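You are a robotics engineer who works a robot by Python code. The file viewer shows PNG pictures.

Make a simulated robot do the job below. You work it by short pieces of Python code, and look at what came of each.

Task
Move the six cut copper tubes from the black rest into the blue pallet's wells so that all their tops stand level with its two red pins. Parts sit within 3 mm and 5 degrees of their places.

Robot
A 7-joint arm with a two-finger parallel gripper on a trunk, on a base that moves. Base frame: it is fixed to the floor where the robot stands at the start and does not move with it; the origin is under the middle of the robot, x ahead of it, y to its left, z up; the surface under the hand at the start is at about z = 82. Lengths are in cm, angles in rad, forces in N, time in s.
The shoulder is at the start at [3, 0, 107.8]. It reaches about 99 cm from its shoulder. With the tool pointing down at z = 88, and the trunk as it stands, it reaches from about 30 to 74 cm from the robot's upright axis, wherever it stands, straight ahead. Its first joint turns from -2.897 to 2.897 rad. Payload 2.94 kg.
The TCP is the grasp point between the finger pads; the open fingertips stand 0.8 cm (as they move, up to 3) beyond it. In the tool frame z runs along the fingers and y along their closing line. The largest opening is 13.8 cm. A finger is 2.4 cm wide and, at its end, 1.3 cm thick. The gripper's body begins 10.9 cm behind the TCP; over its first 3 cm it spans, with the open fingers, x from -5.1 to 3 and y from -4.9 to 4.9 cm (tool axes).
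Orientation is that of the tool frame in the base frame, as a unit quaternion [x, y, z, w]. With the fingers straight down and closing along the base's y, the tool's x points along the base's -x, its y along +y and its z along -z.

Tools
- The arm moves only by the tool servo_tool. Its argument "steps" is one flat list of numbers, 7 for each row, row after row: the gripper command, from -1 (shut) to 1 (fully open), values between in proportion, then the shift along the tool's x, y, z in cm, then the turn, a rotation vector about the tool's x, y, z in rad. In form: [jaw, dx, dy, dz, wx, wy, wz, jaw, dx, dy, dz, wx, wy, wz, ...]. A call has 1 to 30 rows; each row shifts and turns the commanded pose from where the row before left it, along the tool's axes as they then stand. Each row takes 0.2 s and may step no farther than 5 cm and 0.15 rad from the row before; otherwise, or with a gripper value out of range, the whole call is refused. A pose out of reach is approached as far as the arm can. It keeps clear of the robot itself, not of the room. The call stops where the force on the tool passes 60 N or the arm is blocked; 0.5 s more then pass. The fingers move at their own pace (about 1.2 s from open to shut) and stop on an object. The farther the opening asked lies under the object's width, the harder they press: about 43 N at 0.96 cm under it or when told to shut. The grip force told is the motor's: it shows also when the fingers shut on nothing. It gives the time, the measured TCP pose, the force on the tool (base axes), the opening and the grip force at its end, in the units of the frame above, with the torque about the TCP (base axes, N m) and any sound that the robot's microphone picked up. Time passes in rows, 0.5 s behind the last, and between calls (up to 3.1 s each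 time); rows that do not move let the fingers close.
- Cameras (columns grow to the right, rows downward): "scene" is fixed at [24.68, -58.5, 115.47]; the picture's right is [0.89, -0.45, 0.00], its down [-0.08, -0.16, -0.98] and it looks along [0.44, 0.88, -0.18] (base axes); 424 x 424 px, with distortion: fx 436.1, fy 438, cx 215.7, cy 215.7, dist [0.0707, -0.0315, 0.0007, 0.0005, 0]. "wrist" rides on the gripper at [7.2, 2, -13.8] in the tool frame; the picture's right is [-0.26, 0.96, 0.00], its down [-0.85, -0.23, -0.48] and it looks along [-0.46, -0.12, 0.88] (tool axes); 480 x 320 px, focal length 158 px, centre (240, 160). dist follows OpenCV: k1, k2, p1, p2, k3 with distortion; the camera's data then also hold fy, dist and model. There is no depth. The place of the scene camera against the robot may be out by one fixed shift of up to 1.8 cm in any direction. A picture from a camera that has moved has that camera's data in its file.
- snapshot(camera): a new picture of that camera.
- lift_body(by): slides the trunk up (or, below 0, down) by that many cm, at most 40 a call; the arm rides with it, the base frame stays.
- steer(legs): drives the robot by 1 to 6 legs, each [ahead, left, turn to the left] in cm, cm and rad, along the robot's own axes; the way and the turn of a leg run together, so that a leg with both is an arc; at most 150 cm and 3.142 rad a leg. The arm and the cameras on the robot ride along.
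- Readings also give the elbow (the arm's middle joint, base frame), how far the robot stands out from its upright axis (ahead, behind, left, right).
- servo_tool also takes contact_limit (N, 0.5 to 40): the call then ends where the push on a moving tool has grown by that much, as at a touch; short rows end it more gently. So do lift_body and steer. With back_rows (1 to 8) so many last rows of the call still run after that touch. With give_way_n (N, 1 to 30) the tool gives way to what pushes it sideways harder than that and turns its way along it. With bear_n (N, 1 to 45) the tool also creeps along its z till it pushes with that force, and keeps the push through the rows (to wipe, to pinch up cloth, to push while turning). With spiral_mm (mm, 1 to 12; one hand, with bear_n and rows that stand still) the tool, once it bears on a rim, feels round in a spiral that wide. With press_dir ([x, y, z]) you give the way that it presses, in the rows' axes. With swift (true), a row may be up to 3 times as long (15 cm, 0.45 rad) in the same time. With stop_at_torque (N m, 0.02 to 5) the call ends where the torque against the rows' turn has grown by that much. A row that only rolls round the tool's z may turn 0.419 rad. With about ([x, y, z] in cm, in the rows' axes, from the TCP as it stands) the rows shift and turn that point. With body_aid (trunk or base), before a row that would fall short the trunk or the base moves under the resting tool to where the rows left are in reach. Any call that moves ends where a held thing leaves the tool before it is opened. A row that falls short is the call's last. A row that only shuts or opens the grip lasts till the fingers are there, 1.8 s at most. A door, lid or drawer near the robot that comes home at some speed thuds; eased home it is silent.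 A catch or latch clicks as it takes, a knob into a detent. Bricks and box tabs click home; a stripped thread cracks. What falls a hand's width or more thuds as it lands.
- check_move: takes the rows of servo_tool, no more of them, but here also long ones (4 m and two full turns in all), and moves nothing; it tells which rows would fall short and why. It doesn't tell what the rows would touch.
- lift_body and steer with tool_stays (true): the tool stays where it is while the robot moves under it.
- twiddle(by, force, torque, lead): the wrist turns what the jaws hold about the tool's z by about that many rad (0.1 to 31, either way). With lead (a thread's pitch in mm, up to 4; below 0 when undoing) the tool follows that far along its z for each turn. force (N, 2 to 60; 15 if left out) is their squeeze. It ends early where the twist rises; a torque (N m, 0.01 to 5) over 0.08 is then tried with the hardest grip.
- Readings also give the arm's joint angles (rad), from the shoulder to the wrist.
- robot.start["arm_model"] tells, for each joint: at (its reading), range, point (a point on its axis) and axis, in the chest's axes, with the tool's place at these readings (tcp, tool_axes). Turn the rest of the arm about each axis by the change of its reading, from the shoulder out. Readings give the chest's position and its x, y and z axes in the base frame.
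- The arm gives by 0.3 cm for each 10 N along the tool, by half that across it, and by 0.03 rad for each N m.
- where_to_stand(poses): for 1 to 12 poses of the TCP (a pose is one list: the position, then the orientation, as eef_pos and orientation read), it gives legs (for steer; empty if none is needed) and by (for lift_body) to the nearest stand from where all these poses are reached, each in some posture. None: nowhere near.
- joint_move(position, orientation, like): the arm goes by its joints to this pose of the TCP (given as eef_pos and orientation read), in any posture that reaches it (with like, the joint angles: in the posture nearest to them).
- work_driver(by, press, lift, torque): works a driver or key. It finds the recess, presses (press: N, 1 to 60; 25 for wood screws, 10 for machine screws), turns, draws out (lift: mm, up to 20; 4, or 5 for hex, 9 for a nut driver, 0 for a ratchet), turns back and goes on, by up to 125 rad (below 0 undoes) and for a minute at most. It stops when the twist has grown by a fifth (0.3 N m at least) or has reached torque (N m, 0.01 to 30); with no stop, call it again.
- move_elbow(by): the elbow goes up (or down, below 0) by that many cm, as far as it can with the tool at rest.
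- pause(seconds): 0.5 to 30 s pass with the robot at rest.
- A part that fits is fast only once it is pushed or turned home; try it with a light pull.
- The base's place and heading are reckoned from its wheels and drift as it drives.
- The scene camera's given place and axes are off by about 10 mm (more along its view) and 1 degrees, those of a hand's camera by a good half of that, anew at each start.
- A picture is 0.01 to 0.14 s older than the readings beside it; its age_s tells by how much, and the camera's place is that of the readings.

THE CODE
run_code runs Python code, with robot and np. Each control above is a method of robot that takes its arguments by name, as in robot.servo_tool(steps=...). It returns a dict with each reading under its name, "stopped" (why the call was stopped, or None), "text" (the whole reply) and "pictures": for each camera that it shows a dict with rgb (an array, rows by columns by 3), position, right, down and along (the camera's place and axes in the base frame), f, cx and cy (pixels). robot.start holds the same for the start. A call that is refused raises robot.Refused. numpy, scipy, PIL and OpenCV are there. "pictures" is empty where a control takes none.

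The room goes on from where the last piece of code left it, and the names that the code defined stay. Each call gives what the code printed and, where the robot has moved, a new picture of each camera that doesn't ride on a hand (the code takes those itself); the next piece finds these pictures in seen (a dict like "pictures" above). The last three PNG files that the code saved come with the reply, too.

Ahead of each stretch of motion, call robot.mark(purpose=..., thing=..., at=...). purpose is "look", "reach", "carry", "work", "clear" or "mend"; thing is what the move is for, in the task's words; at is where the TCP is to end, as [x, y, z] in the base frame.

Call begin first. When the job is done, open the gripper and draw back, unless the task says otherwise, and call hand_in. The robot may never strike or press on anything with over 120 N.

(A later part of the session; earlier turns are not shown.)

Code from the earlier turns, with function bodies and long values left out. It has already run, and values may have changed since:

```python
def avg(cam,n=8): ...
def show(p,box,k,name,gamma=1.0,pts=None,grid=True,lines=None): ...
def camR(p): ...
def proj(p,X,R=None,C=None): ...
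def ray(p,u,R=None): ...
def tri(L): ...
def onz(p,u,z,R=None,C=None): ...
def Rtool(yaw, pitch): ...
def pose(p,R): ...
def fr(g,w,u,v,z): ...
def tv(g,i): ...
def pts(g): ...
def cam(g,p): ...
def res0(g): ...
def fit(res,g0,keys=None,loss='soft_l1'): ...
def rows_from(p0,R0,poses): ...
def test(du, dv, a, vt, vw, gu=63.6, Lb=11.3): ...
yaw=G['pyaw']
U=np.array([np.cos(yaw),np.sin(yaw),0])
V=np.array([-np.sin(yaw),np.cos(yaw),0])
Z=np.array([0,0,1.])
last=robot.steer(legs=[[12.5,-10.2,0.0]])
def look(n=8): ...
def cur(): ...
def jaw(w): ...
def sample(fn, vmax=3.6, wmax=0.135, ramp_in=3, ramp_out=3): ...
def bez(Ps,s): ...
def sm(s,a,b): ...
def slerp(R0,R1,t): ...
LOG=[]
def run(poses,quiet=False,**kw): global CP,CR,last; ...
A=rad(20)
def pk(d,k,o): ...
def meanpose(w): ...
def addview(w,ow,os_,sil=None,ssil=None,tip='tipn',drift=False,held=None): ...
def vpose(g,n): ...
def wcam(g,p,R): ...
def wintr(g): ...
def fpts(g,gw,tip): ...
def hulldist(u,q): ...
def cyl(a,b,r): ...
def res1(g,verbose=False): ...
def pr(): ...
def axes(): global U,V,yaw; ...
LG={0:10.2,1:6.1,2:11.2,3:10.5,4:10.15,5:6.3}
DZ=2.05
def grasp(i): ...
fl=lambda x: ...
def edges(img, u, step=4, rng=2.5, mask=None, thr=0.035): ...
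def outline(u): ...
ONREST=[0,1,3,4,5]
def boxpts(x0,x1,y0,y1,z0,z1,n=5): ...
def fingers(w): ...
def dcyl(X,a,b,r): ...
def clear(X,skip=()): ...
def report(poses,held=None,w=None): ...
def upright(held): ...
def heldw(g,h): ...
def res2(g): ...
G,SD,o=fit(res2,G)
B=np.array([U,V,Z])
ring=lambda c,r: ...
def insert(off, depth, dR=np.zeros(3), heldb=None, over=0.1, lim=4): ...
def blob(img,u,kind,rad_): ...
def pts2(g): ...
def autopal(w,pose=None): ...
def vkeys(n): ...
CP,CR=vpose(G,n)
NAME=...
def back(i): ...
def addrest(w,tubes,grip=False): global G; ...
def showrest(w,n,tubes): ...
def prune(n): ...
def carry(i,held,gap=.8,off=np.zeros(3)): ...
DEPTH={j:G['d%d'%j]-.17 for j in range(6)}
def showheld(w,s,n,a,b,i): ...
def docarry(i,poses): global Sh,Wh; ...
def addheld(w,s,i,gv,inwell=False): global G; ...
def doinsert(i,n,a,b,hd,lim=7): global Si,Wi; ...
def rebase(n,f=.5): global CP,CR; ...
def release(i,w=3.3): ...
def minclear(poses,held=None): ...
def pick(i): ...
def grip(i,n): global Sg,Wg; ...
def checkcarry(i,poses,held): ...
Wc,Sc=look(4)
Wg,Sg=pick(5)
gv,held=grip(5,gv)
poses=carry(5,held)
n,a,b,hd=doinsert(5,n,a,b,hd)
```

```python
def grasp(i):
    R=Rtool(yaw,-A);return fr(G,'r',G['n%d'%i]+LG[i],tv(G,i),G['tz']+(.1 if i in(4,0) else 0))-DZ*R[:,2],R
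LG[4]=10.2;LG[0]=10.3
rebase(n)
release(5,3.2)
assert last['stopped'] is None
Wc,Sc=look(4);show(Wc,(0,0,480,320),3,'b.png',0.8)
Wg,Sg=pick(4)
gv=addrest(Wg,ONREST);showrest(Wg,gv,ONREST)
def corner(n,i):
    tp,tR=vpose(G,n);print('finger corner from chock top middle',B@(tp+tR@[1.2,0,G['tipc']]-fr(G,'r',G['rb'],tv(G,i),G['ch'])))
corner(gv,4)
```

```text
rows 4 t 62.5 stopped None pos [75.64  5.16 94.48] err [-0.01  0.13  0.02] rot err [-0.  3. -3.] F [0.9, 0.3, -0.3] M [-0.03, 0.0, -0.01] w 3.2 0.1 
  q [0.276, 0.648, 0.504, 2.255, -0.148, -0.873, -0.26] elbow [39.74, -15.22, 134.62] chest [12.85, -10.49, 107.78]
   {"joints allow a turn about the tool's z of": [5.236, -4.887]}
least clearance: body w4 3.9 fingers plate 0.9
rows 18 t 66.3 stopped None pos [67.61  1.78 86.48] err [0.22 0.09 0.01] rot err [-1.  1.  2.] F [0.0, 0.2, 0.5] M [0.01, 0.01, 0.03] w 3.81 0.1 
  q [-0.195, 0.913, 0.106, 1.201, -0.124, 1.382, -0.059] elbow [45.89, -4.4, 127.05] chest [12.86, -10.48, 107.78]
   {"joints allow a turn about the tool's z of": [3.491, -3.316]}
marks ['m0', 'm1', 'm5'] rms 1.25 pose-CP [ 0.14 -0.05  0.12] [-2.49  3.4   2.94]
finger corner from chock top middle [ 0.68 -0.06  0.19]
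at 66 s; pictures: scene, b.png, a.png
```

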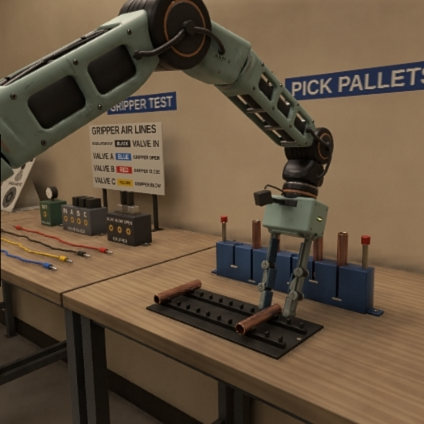

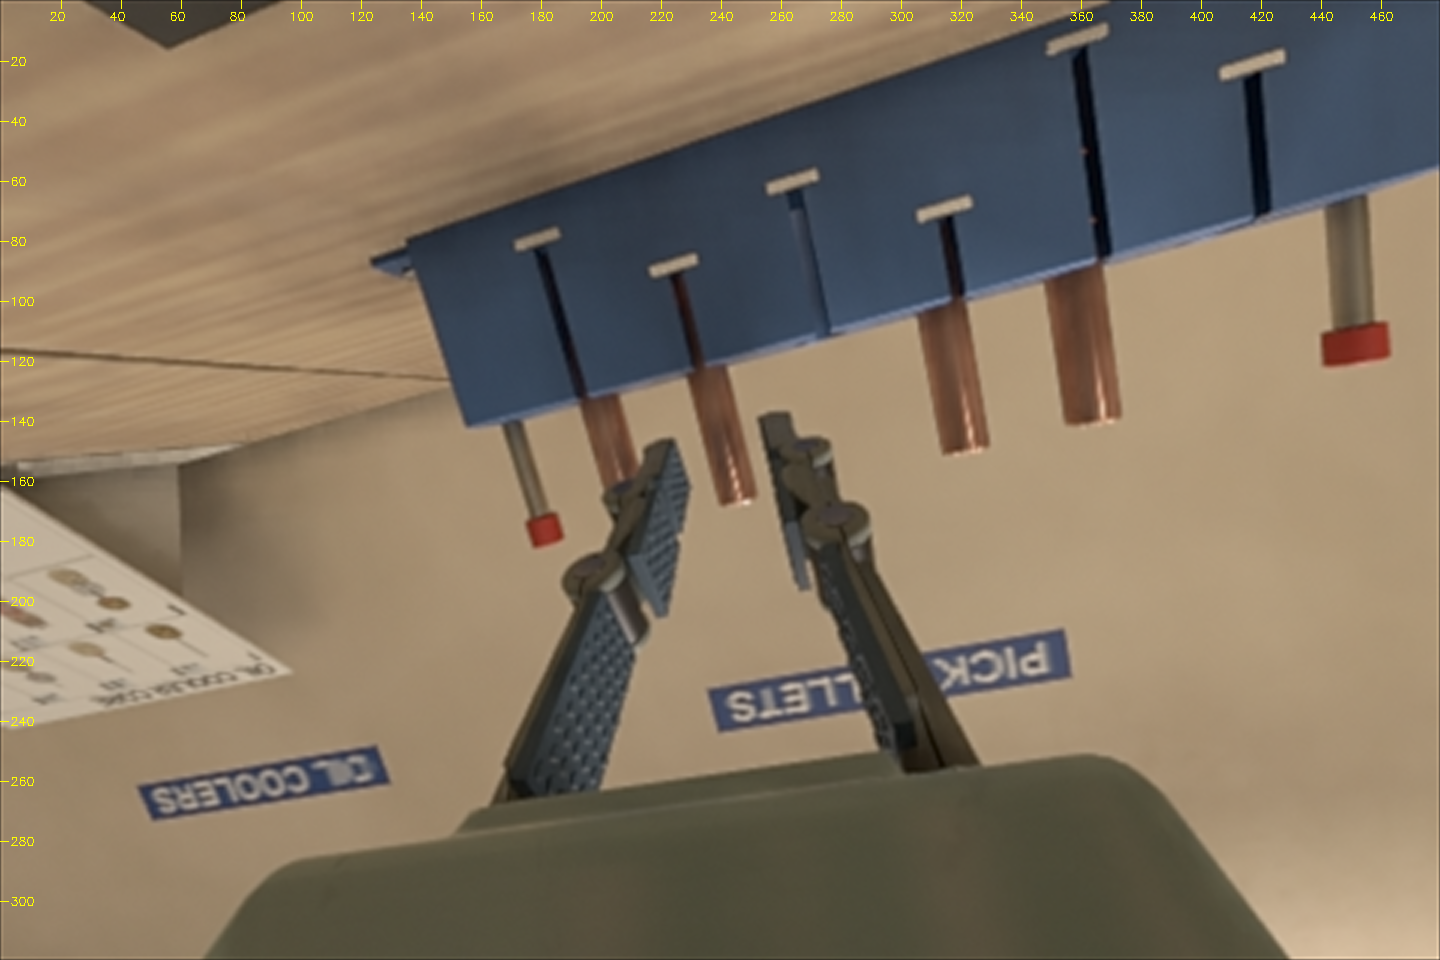

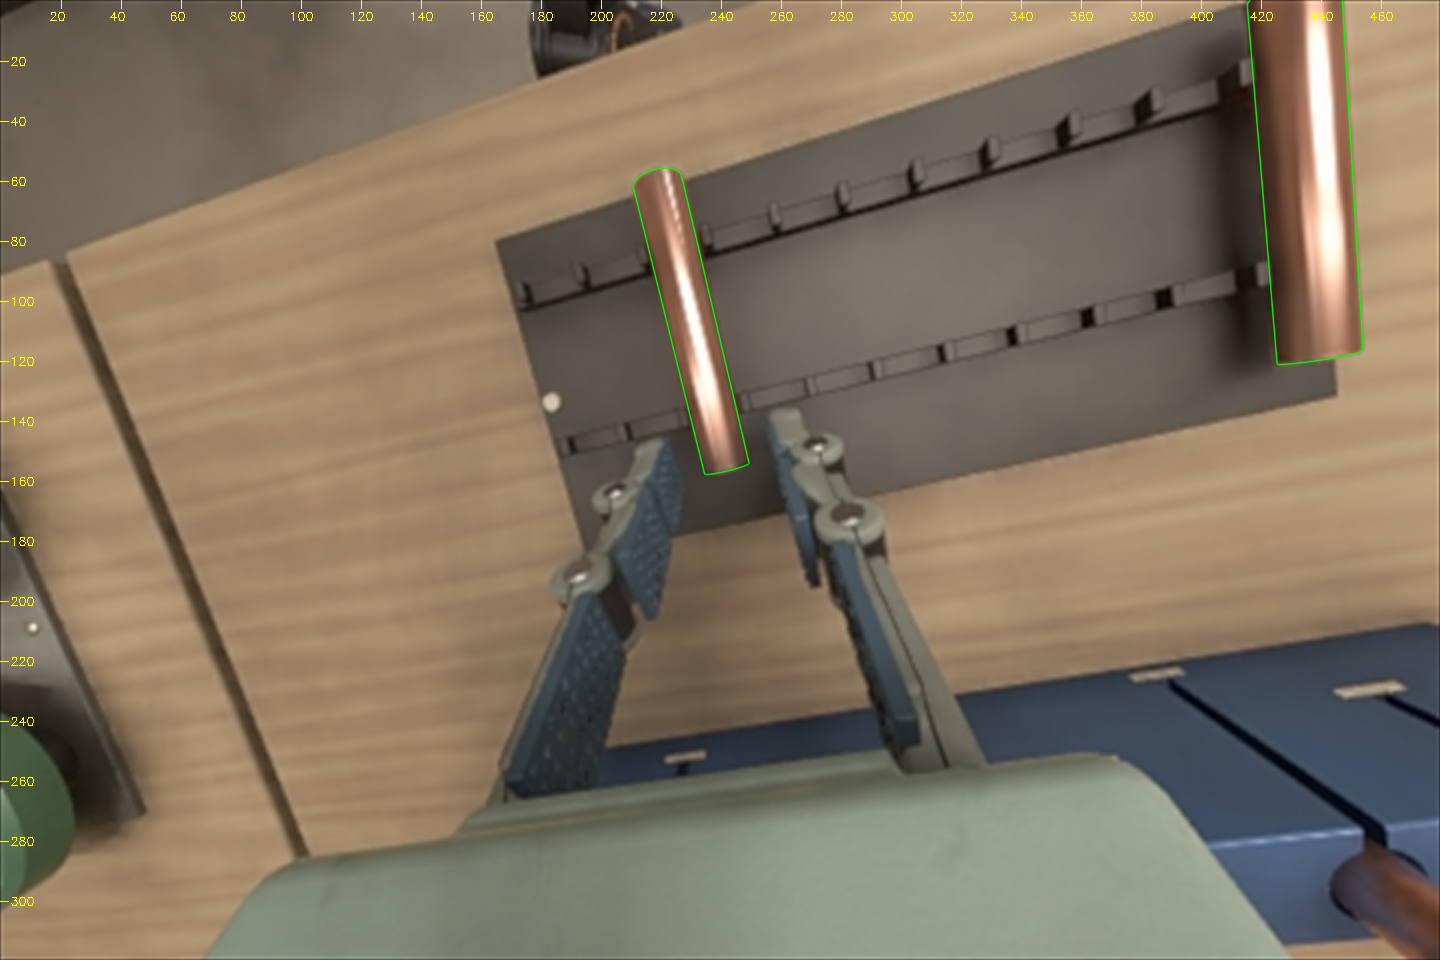

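```python
def grip2(i,n,shift):
    global Wg,Sg
    prune(n);p=CP+shift
    run([(jaw(3.2),p,CR),(-1,p,CR)])
    assert 1.6<last['gripper_width']<2.1
    Wg,Sg=look();m=addrest(Wg,ONREST,grip=True);prune(m)
    ONREST.remove(i);rebase(m);tp,tR=vpose(G,m);q=pts2(G)
    hd=(tR.T@(q['n%d'%i]-tp),tR.T@(q['f%d'%i]-tp));print('held',hd)
    return m,hd
gv,held=grip2(4,gv,-.15*U-.22*Z+.04*V);corner(gv,4)
assert np.linalg.norm(last['force'])<5
poses=carry(4,held);checkcarry(4,poses,held)
if last['gripper_force']<35: poses=[(-1,CP,CR)]+poses
n,a,b,hd=docarry(4,poses)
```

```text
rows 2 t 67.2 stopped None pos [67.21  1.71 86.24] err [-0.02  0.04 -0.01] rot err [-2. -1.  3.] F [-0.5, 0.1, 0.4] M [0.01, 0.0, 0.0] w 1.92 43.1 
  q [-0.195, 0.911, 0.106, 1.215, -0.124, 1.37, -0.056] elbow [45.89, -4.4, 127.05] chest [12.85, -10.49, 107.78]
   {"joints allow a turn about the tool's z of": [3.665, -3.316]}
marks ['m0', 'm1', 'm5'] rms 1.49 pose-CP [0.07 0.04 0.01] [-4.69  1.7   0.59]
held (array([ 9.54, -0.07,  5.43]), array([-0.39, -0.07,  1.8 ]))
finger corner from chock top middle [ 0.47  0.07 -0.13]
least clearance: body w4 4.1 fingers plate 1.4
least clearance: body t0 6.3 fingers pin0 1.3
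tube pallet 2.5
rows 18 t 71.4 stopped None pos [ 71.25  24.69 101.7 ] err [ 0.02 -0.06  0.09] rot err [ 1. -0. -2.] F [0.1, 0.2, -0.6] M [0.02, -0.01, -0.01] w 1.92 42.2 
  q [-1.653, 0.956, -1.264, 2.115, -0.269, -0.588, 1.127] elbow [16.8, 19.96, 127.54] chest [12.89, -10.47, 107.74]
   {"joints allow a turn about the tool's z of": [5.061, -5.411]}
marks ['m2', 'm3', 'm4', 'head0', 'head1'] edges 47 32 rms 0.44
end-mouth [-0.29 -0.09  0.95] axis [ 0.15  0.02 10.53] top over pins 5.57 slip [ 0.01  0.06 -0.17  0.01  0.09 -0.04] pose-CP [-0.1 -0.1  0.1] [ 0.99  2.51 -0.36]
at 71 s; pictures: scene, a.png, b.png
```

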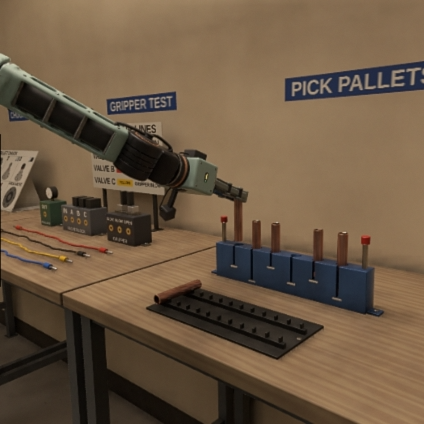

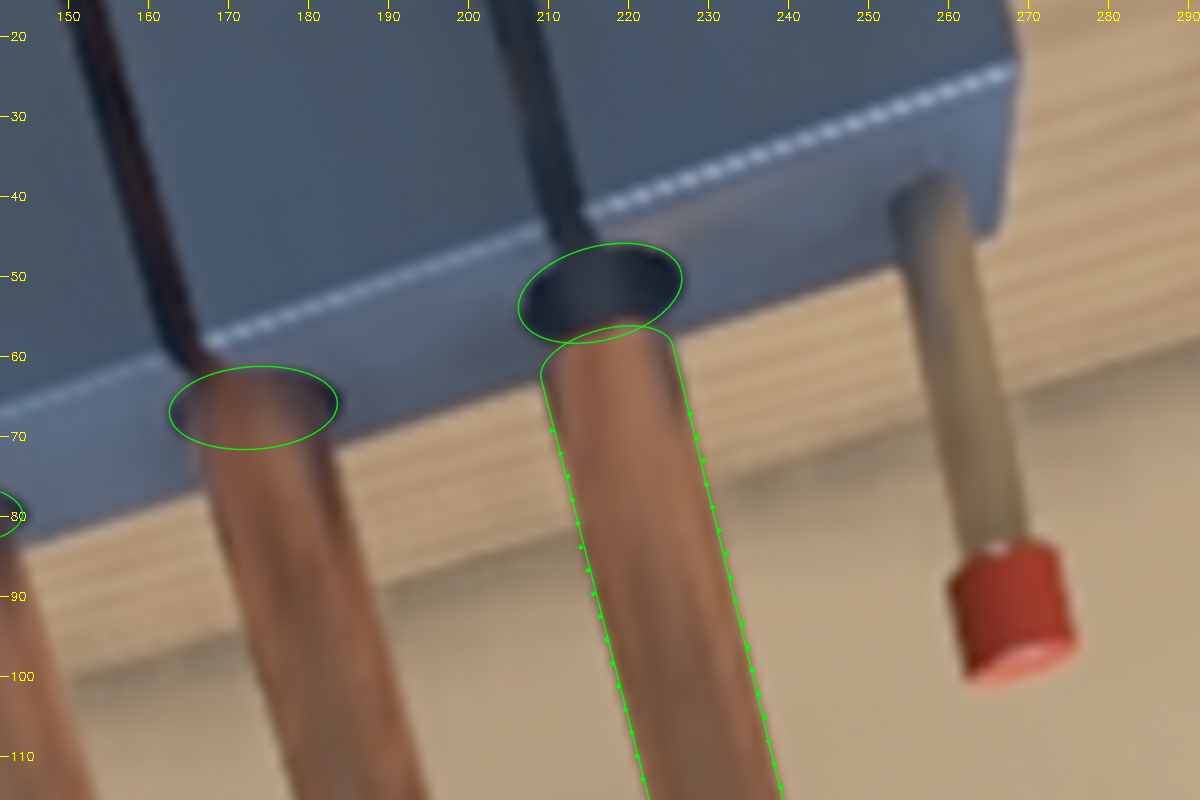

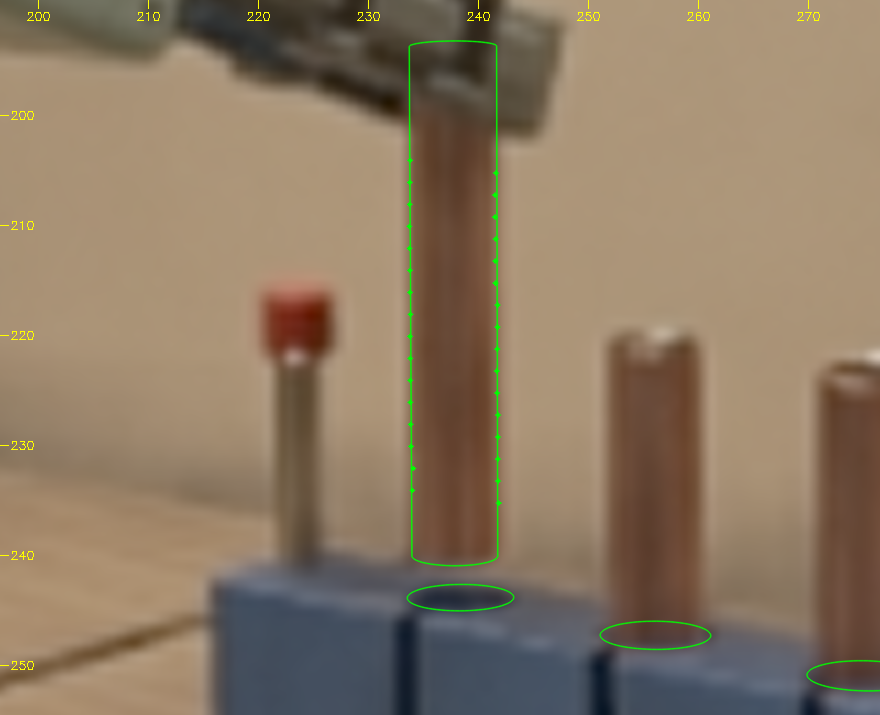

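```python
n,a,b,hd=doinsert(4,n,a+.05*U+.05*Z,b,hd)
```

```text
rows 19 t 73.8 stopped stopped in row 9: the force on the tool changed by as much as was asked; the commanded pose now lies on the row's line, as far along as the tool got pos [ 71.28  24.78 100.63] err [-0.07 -0.1   4.67] rot err [-0.  4. -1.] F [-0.7, -0.4, -0.5] M [-0.01, 0.21, 0.01] w 1.92 43.1 
  q [-1.641, 0.986, -1.244, 2.114, -0.232, -0.607, 1.121] elbow [16.89, 20.21, 126.61] chest [12.86, -10.47, 107.74]
   {"joints allow a turn about the tool's z of": [5.061, -5.411], 'stopped in row 9': "the force on the tool changed by as much as was asked; the commanded pose now lies on the row's line, as far along as the tool got"}
marks ['m2', 'm3', 'm4', 'head0', 'head1'] edges 46 31 rms 0.49
end-mouth [ 0.01 -0.01 -0.12] axis [-0.    0.02 10.56] top over pins 4.53 slip [ 0.01  0.05 -0.08  0.01  0.09 -0.05] pose-CP [-0.   -0.03  0.03] [-0.    0.48  0.98]
at 74 s; pictures: scene, a.png
```

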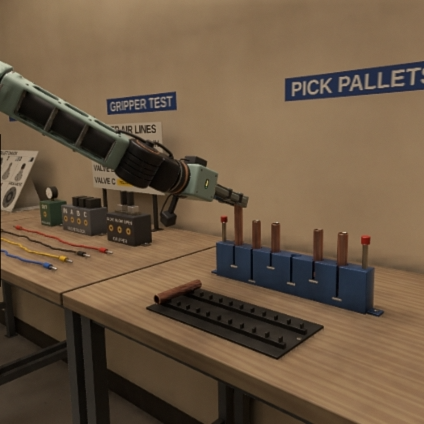

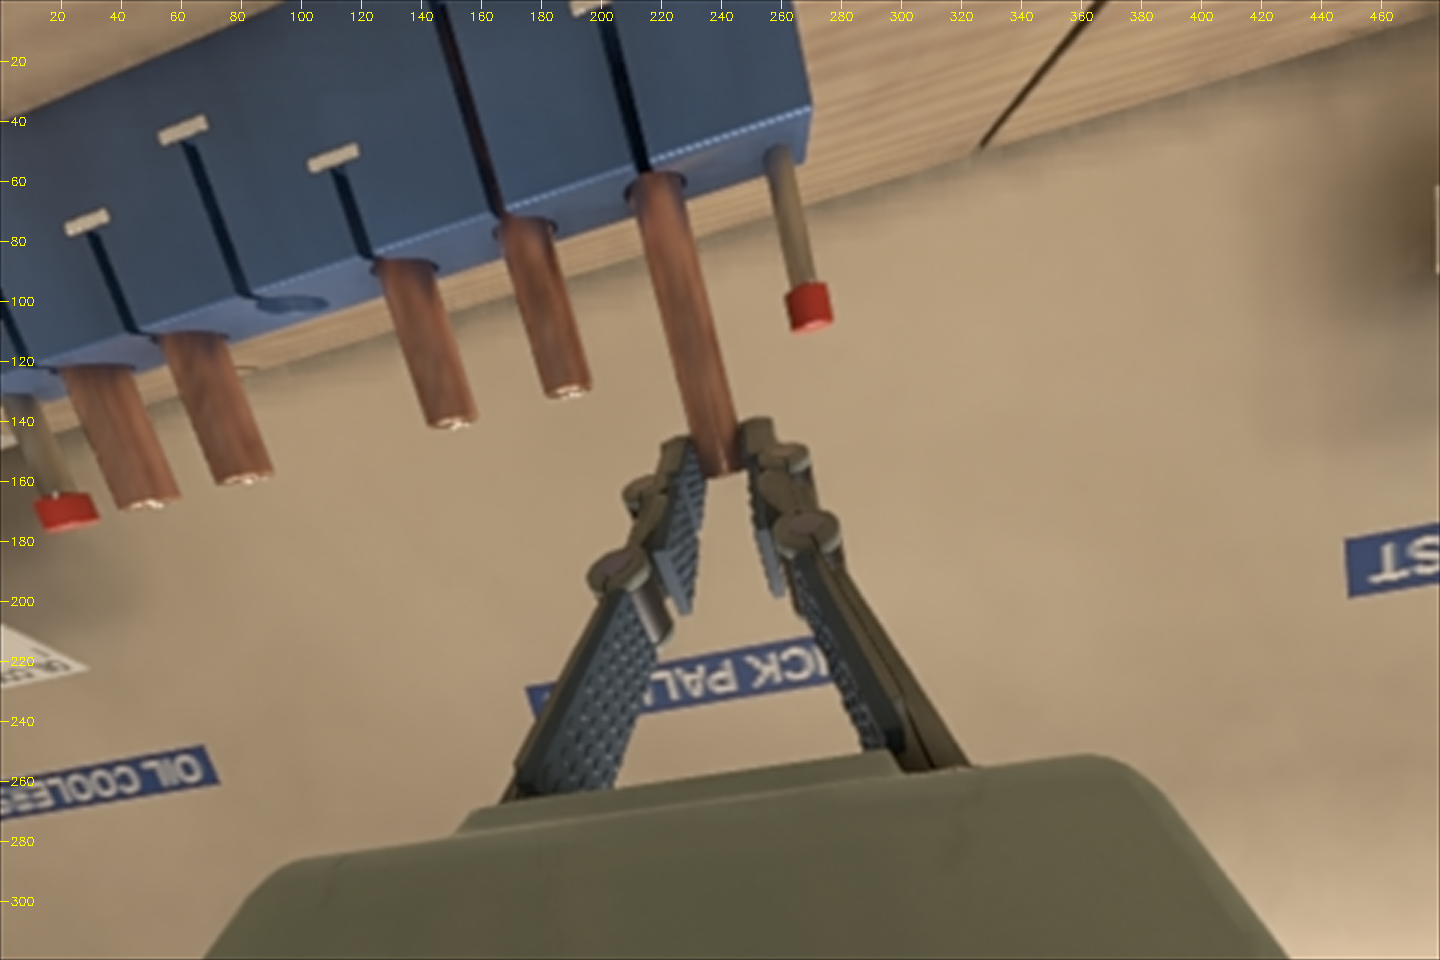

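```python
show(Wi,(155,35,255,105),13,'c.png',0.7)
showheld(Wi,Si,n,a,b,4)
for c,r,l in LOG[-8:]: print(l['force'],l['moment'])
```

```text
[0.8, 1.3, -0.3] [0.04, -0.02, -0.04]
[0.5, -0.5, 0.3] [0.02, 0.04, 0.0]
[-0.6, 0.1, -0.1] [0.02, -0.03, 0.04]
[0.9, 0.3, -0.3] [-0.03, 0.0, -0.01]
[0.0, 0.2, 0.5] [0.01, 0.01, 0.03]
[-0.5, 0.1, 0.4] [0.01, 0.0, 0.0]
[0.1, 0.2, -0.6] [0.02, -0.01, -0.01]
[-0.7, -0.4, -0.5] [-0.01, 0.21, 0.01]
at 74 s; pictures: c.png, a.png, b.png
```

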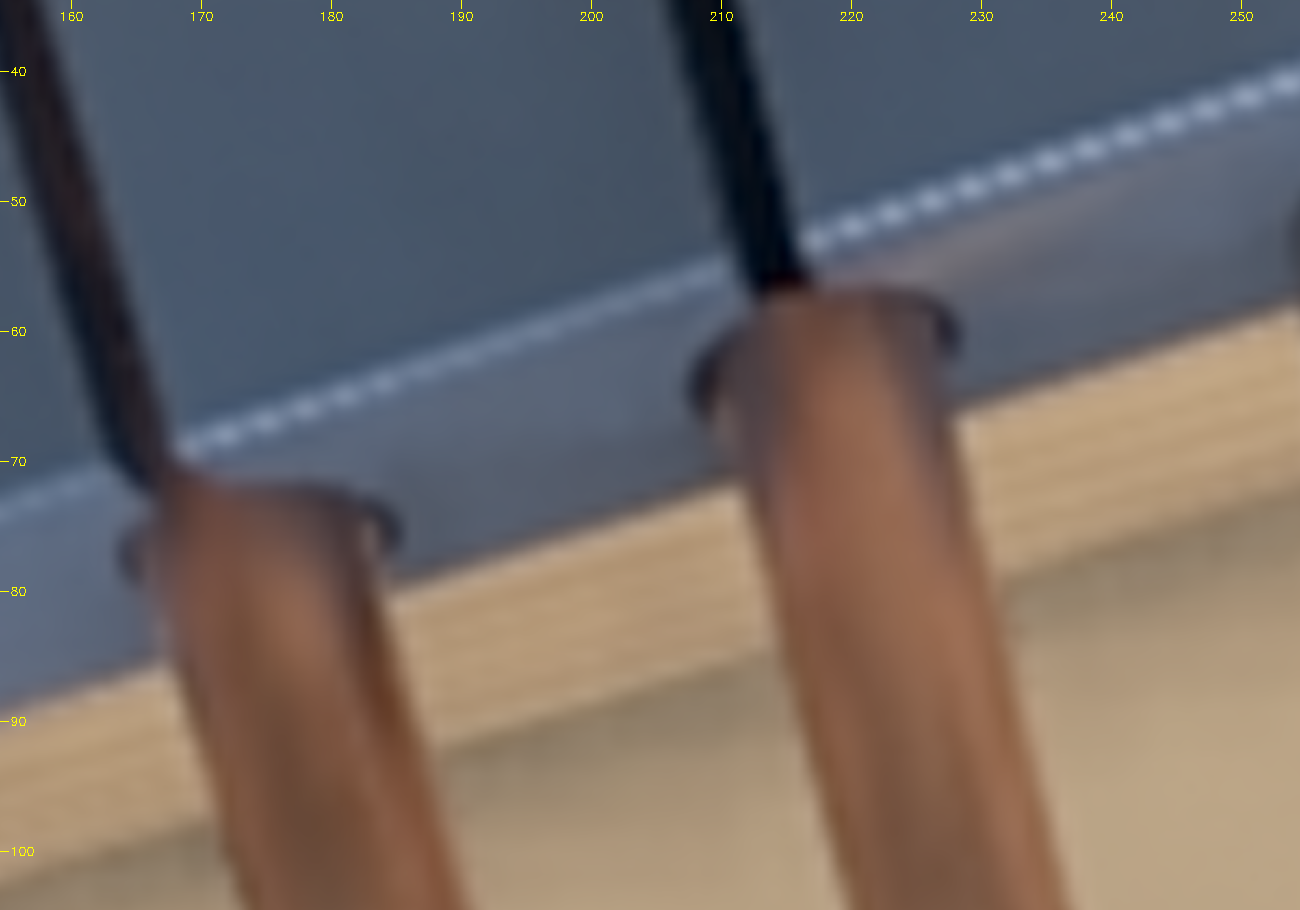

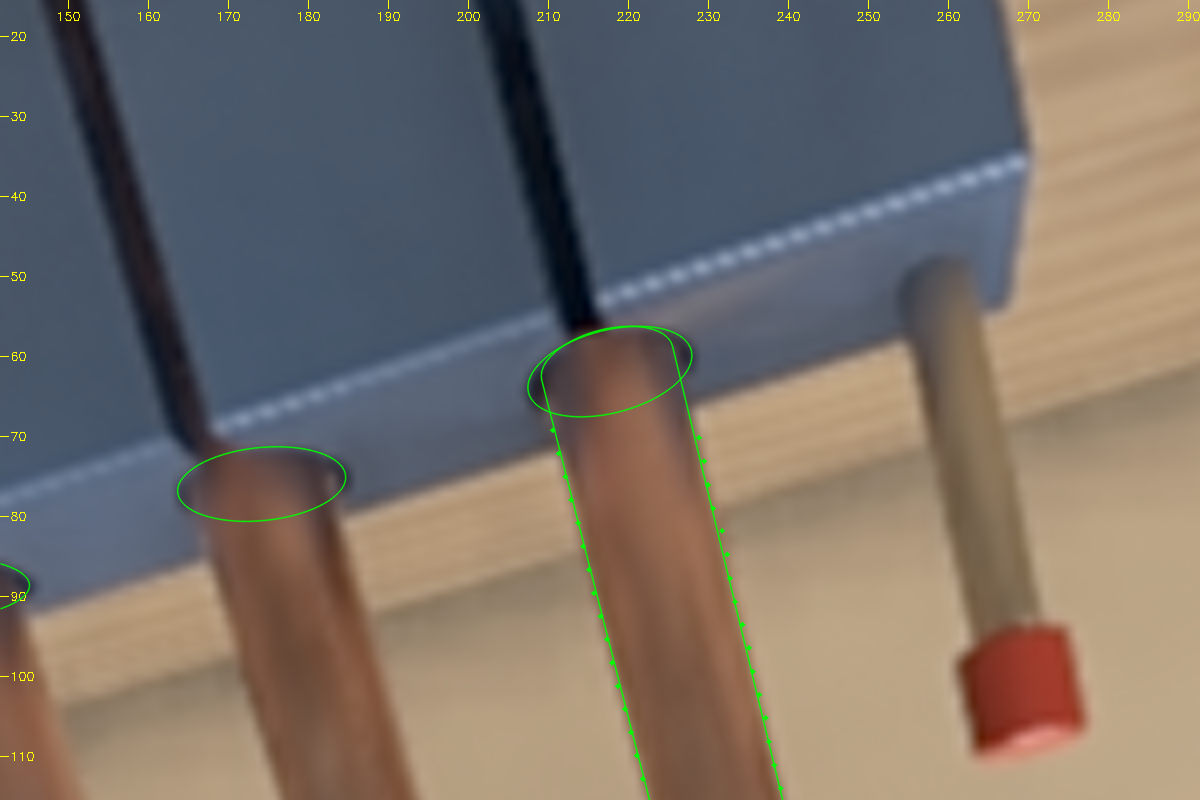

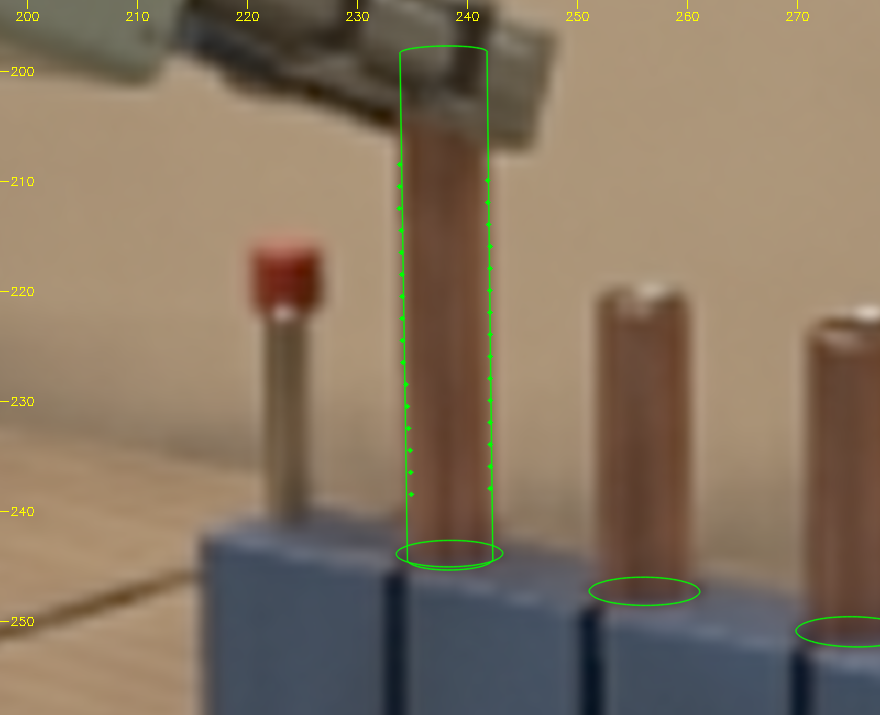

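```python
CP,CR=vpose(G,n);p0=CP.copy();tot=DEPTH[0]-.12+.05
ds=[0,.06,.16,.28,.42,.6,.85,1.2]
while ds[-1]<tot-1e-6: ds.append(min(tot,ds[-1]+min(.5,max(.12,(tot-ds[-1])*.45))))
poses=[(-1,p0-.13*U+.02*V-d*Z,CR) for d in ds]
robot.mark(purpose='carry',thing=NAME[4]+' into its well',at=fl(poses[-1][1]))
run(poses,contact_limit=8);Wi,Si=look()
n,a,b,hd=addheld(Wi,Si,4,gv,inwell=True);show(Wi,(0,0,480,320),3,'a.png',0.8)
```

```text
rows 18 t 77.8 stopped None pos [71.22 24.92 96.21] err [0.06 0.2  0.07] rot err [-3. -7. -1.] F [-0.5, -1.7, 1.7] M [-0.11, 0.06, -0.01] w 1.92 42.8 
  q [-1.614, 1.107, -1.187, 2.114, -0.117, -0.67, 1.119] elbow [17.66, 22.45, 123.17] chest [12.84, -10.5, 107.74]
   {"joints allow a turn about the tool's z of": [5.061, -5.411]}
marks ['m0', 'm1', 'm2', 'm3', 'm4', 'head0', 'head1'] edges 18 12 rms 0.45
end-mouth [-0.02 -0.01 -4.53] axis [-0.02  0.06 10.55] top over pins 0.11 slip [ 0.01  0.04 -0.1   0.01  0.08 -0.03] pose-CP [0.06 0.03 0.1 ] [-4.89 -5.97 -0.71]
at 78 s; pictures: scene, a.png
```

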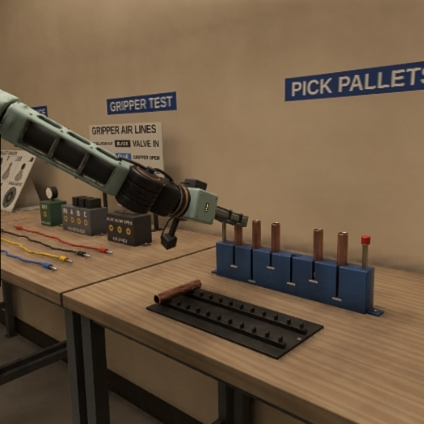

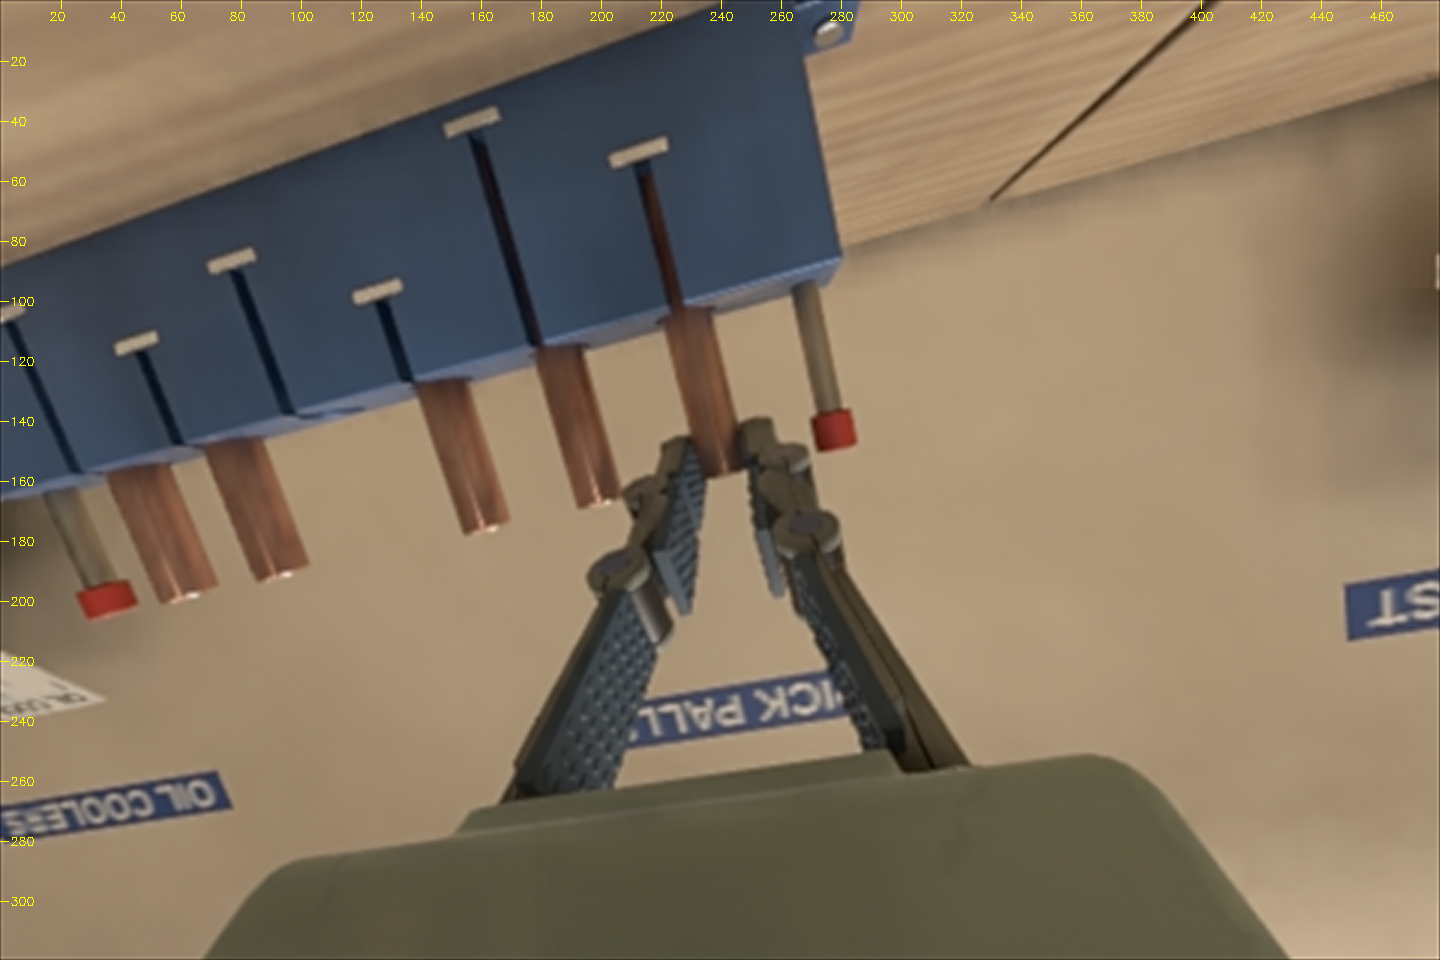

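```python
def grasp(i):
    R=Rtool(yaw,-A);return fr(G,'r',G['n%d'%i]+LG[i],tv(G,i),G['tz'])-DZ*R[:,2],R
LG[0]=10.35
rebase(n)
release(4,2.9)
assert last['stopped'] is None
Wc,Sc=look(4);show(Wc,(0,0,480,320),3,'b.png',0.8)
Wg,Sg=pick(0)
gv=addrest(Wg,ONREST);showrest(Wg,gv,ONREST);corner(gv,0)
```

```text
rows 4 t 79.5 stopped None pos [68.53 23.69 97.15] err [ 0.15  0.04 -0.13] rot err [-2. -5. -1.] F [0.9, 0.0, -0.6] M [0.0, -0.01, -0.04] w 2.91 0.0 
  q [-1.695, 1.073, -1.222, 2.211, -0.112, -0.689, 1.108] elbow [15.1, 21.84, 124.21] chest [12.73, -10.38, 107.78]
   {"joints allow a turn about the tool's z of": [5.061, -5.411]}
least clearance: body w0 3.7 fingers plate 0.8
rows 18 t 84.0 stopped None pos [60.48 20.44 86.04] err [ 0.28  0.05 -0.33] rot err [ 1. -1.  2.] F [-0.1, 0.0, 0.8] M [0.03, -0.01, 0.02] w 3.79 0.1 
  q [-0.393, 0.967, 0.342, 1.152, -0.194, 1.4, 0.325] elbow [44.6, 2.63, 125.4] chest [12.95, -10.44, 107.81]
   {"joints allow a turn about the tool's z of": [3.142, -3.665]}
marks ['m1', 'm3', 'm4', 'm5'] rms 0.78 pose-CP [ 0.12 -0.11 -0.26] [1.79 1.09 4.62]
finger corner from chock top middle [ 0.85 -0.11 -0.29]
at 84 s; pictures: scene, b.png, a.png
```

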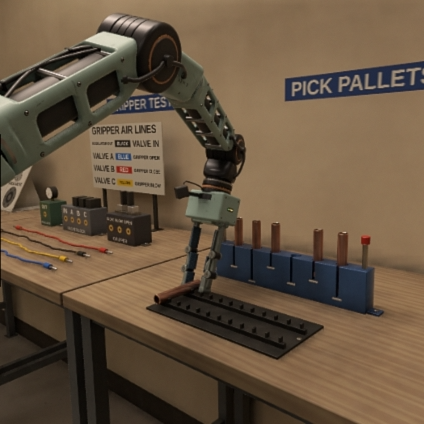

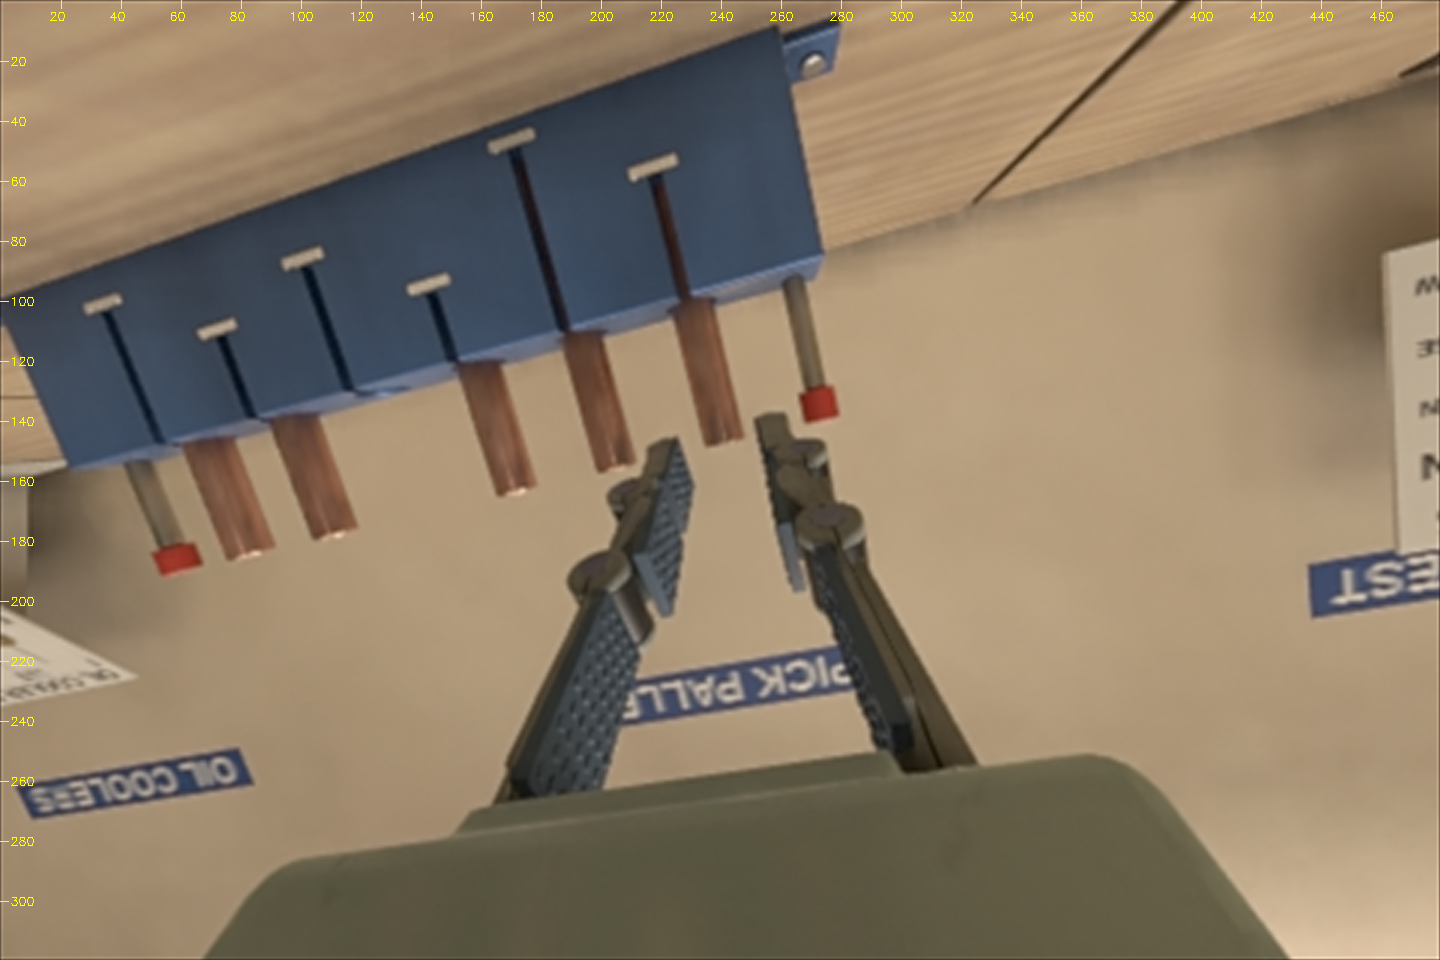

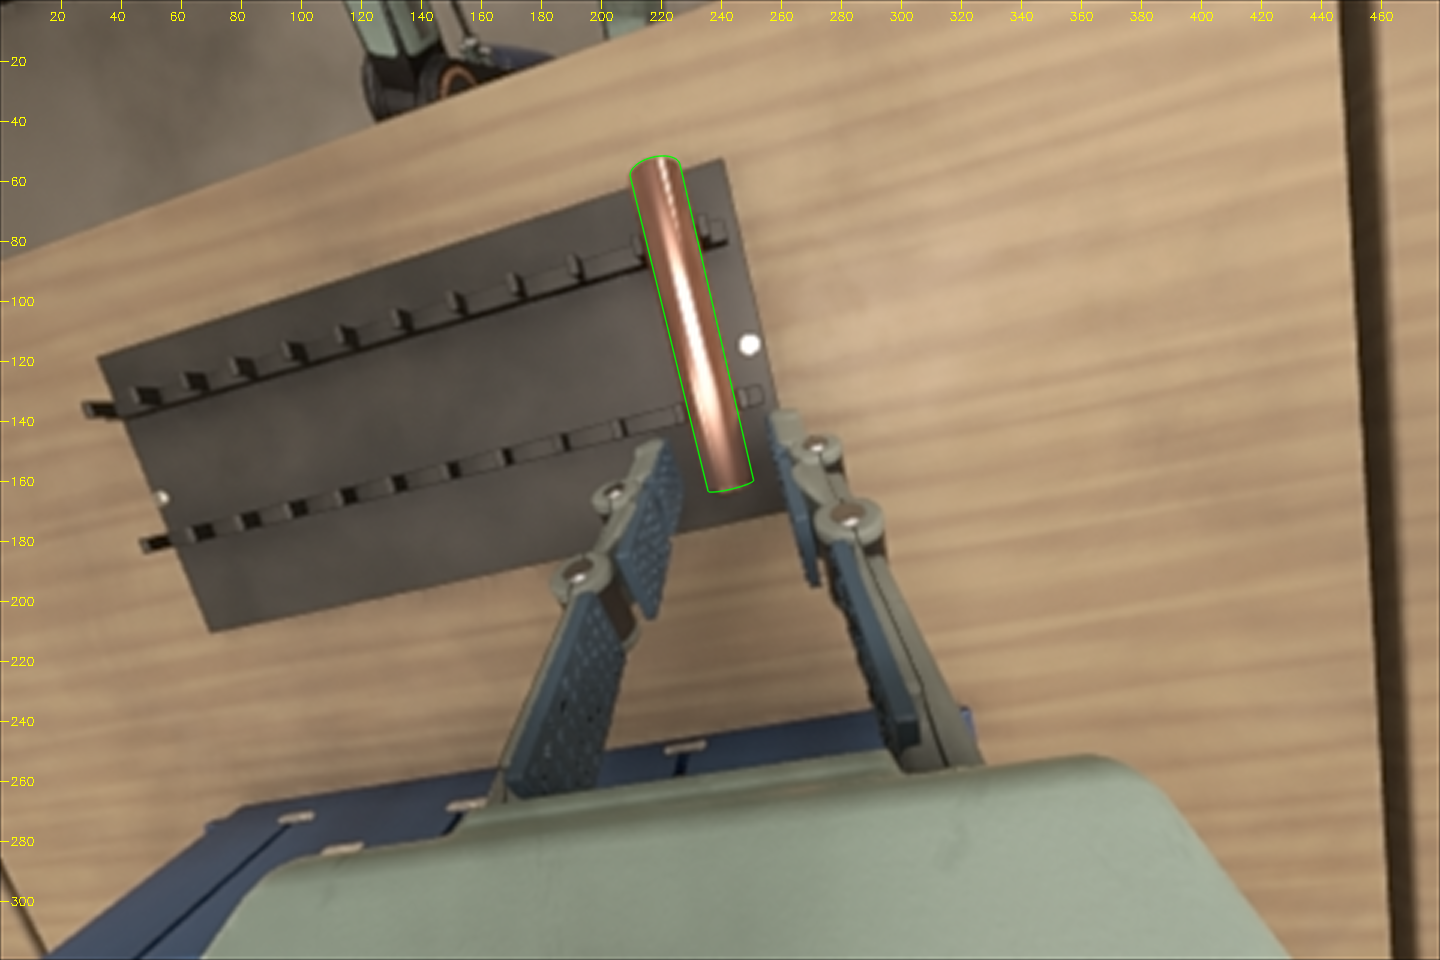

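```python
gv,held=grip2(0,gv,.08*V)
assert np.linalg.norm(last['force'])<5
poses=carry(0,held,gap=.85);checkcarry(0,poses,held)
if last['gripper_force']<35: poses=[(-1,CP,CR)]+poses
G['tr']=.905
n,a,b,hd=docarry(0,poses)
```

```text
rows 2 t 85.2 stopped None pos [60.31 20.51 86.13] err [ 0.14  0.05 -0.24] rot err [ 1. -1.  2.] F [0.7, -0.9, -0.3] M [-0.01, -0.02, 0.07] w 1.91 42.9 
  q [-0.396, 0.969, 0.342, 1.148, -0.192, 1.401, 0.326] elbow [44.64, 2.91, 125.59] chest [12.95, -10.45, 107.81]
   {"joints allow a turn about the tool's z of": [3.142, -3.665]}
marks ['m1', 'm3', 'm4', 'm5'] rms 0.9 pose-CP [ 0.14 -0.06 -0.26] [1.38 0.74 5.24]
held (array([9.94, 0.03, 5.41]), array([-0.69, -0.03,  1.53]))
least clearance: body w1 3.8 fingers plate 1.4
least clearance: body plate 8.9 fingers w2 1.5
tube pallet 2.5
rows 18 t 89.3 stopped None pos [ 76.65  10.98 102.14] err [-0.22  0.12  0.11] rot err [ 3. -4. -3.] F [1.0, 0.1, -0.6] M [0.03, 0.01, 0.04] w 1.91 42.2 
  q [-0.483, 0.421, -0.188, 2.173, -0.136, -0.677, 0.157] elbow [31.65, -2.75, 139.28] chest [12.95, -10.45, 107.79]
   {"joints allow a turn about the tool's z of": [5.236, -5.236]}
marks ['m4', 'head0', 'head1'] edges 52 38 rms 0.24
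end-mouth [-0.13  0.12  0.97] axis [-0.01  0.02 11.32] top over pins 6.38 slip [ 0.   -0.04 -0.01 -0.    0.04  0.01] pose-CP [-0.15  0.14  0.12] [ 0.32 -2.05 -5.3 ]
at 89 s; pictures: scene, a.png, b.png
```

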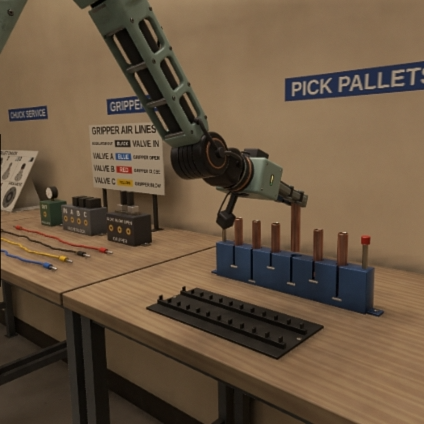

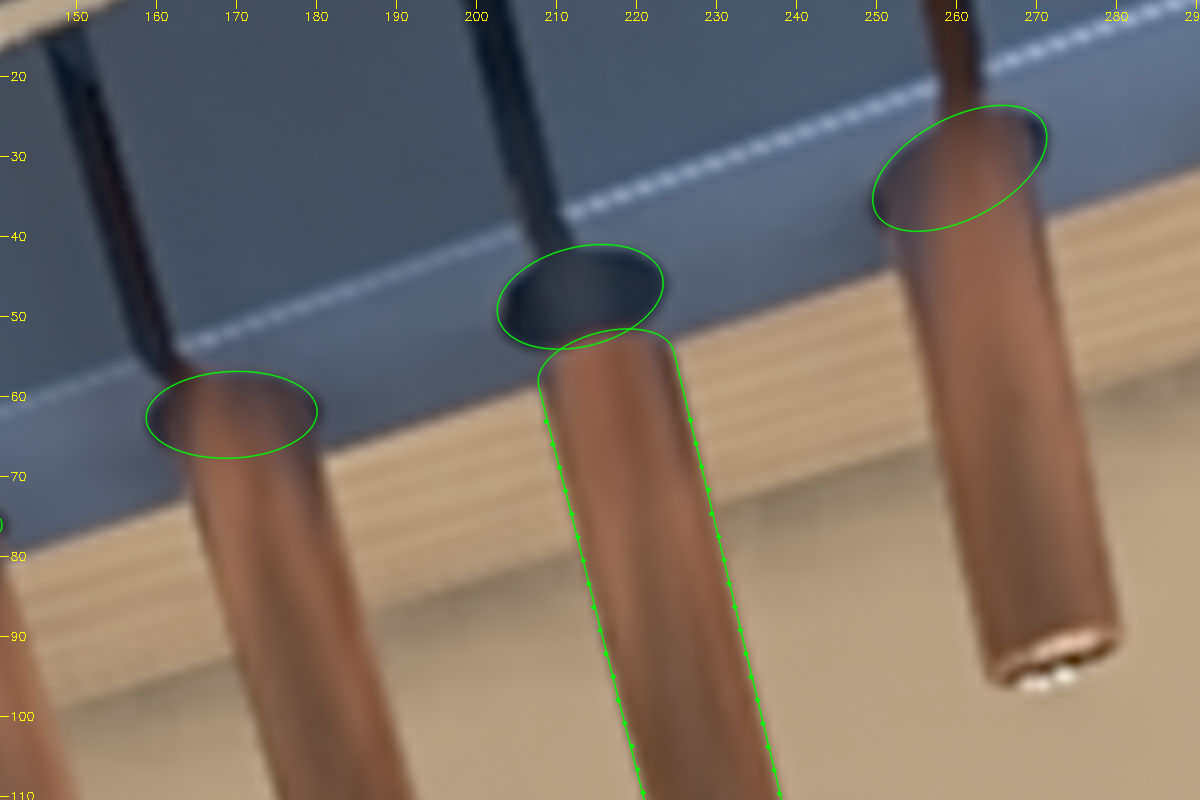

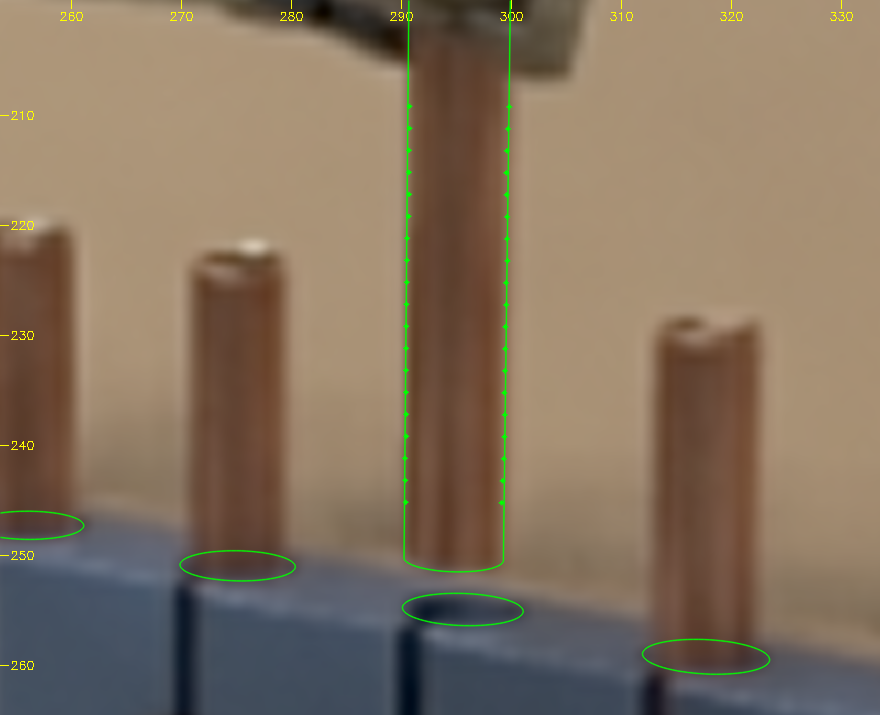

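```python
d=.02*U-.03*V+.05*Z
n,a,b,hd=doinsert(0,n,a+d,b+d,hd,lim=8)
```

```text
rows 21 t 93.7 stopped None pos [76.96 10.87 95.87] err [-0.05  0.05  0.28] rot err [ 2. -1. -6.] F [-1.5, -1.4, 3.4] M [-0.03, 0.07, -0.05] w 1.91 42.8 
  q [-0.468, 0.585, -0.175, 2.169, -0.112, -0.834, 0.15] elbow [36.36, -0.91, 135.48] chest [12.9, -10.46, 107.8]
   {"joints allow a turn about the tool's z of": [5.236, -5.061]}
marks ['m2', 'm3', 'm4', 'm5', 'head0', 'head1'] edges 15 11 rms 0.38
end-mouth [ 0.03  0.05 -5.35] axis [-0.01 -0.07 11.32] top over pins 0.06 slip [-0.    0.01  0.01 -0.    0.    0.01] pose-CP [-0.1   0.09  0.24] [ 1.22 -0.82 -4.61]
at 94 s; pictures: scene, a.png
```

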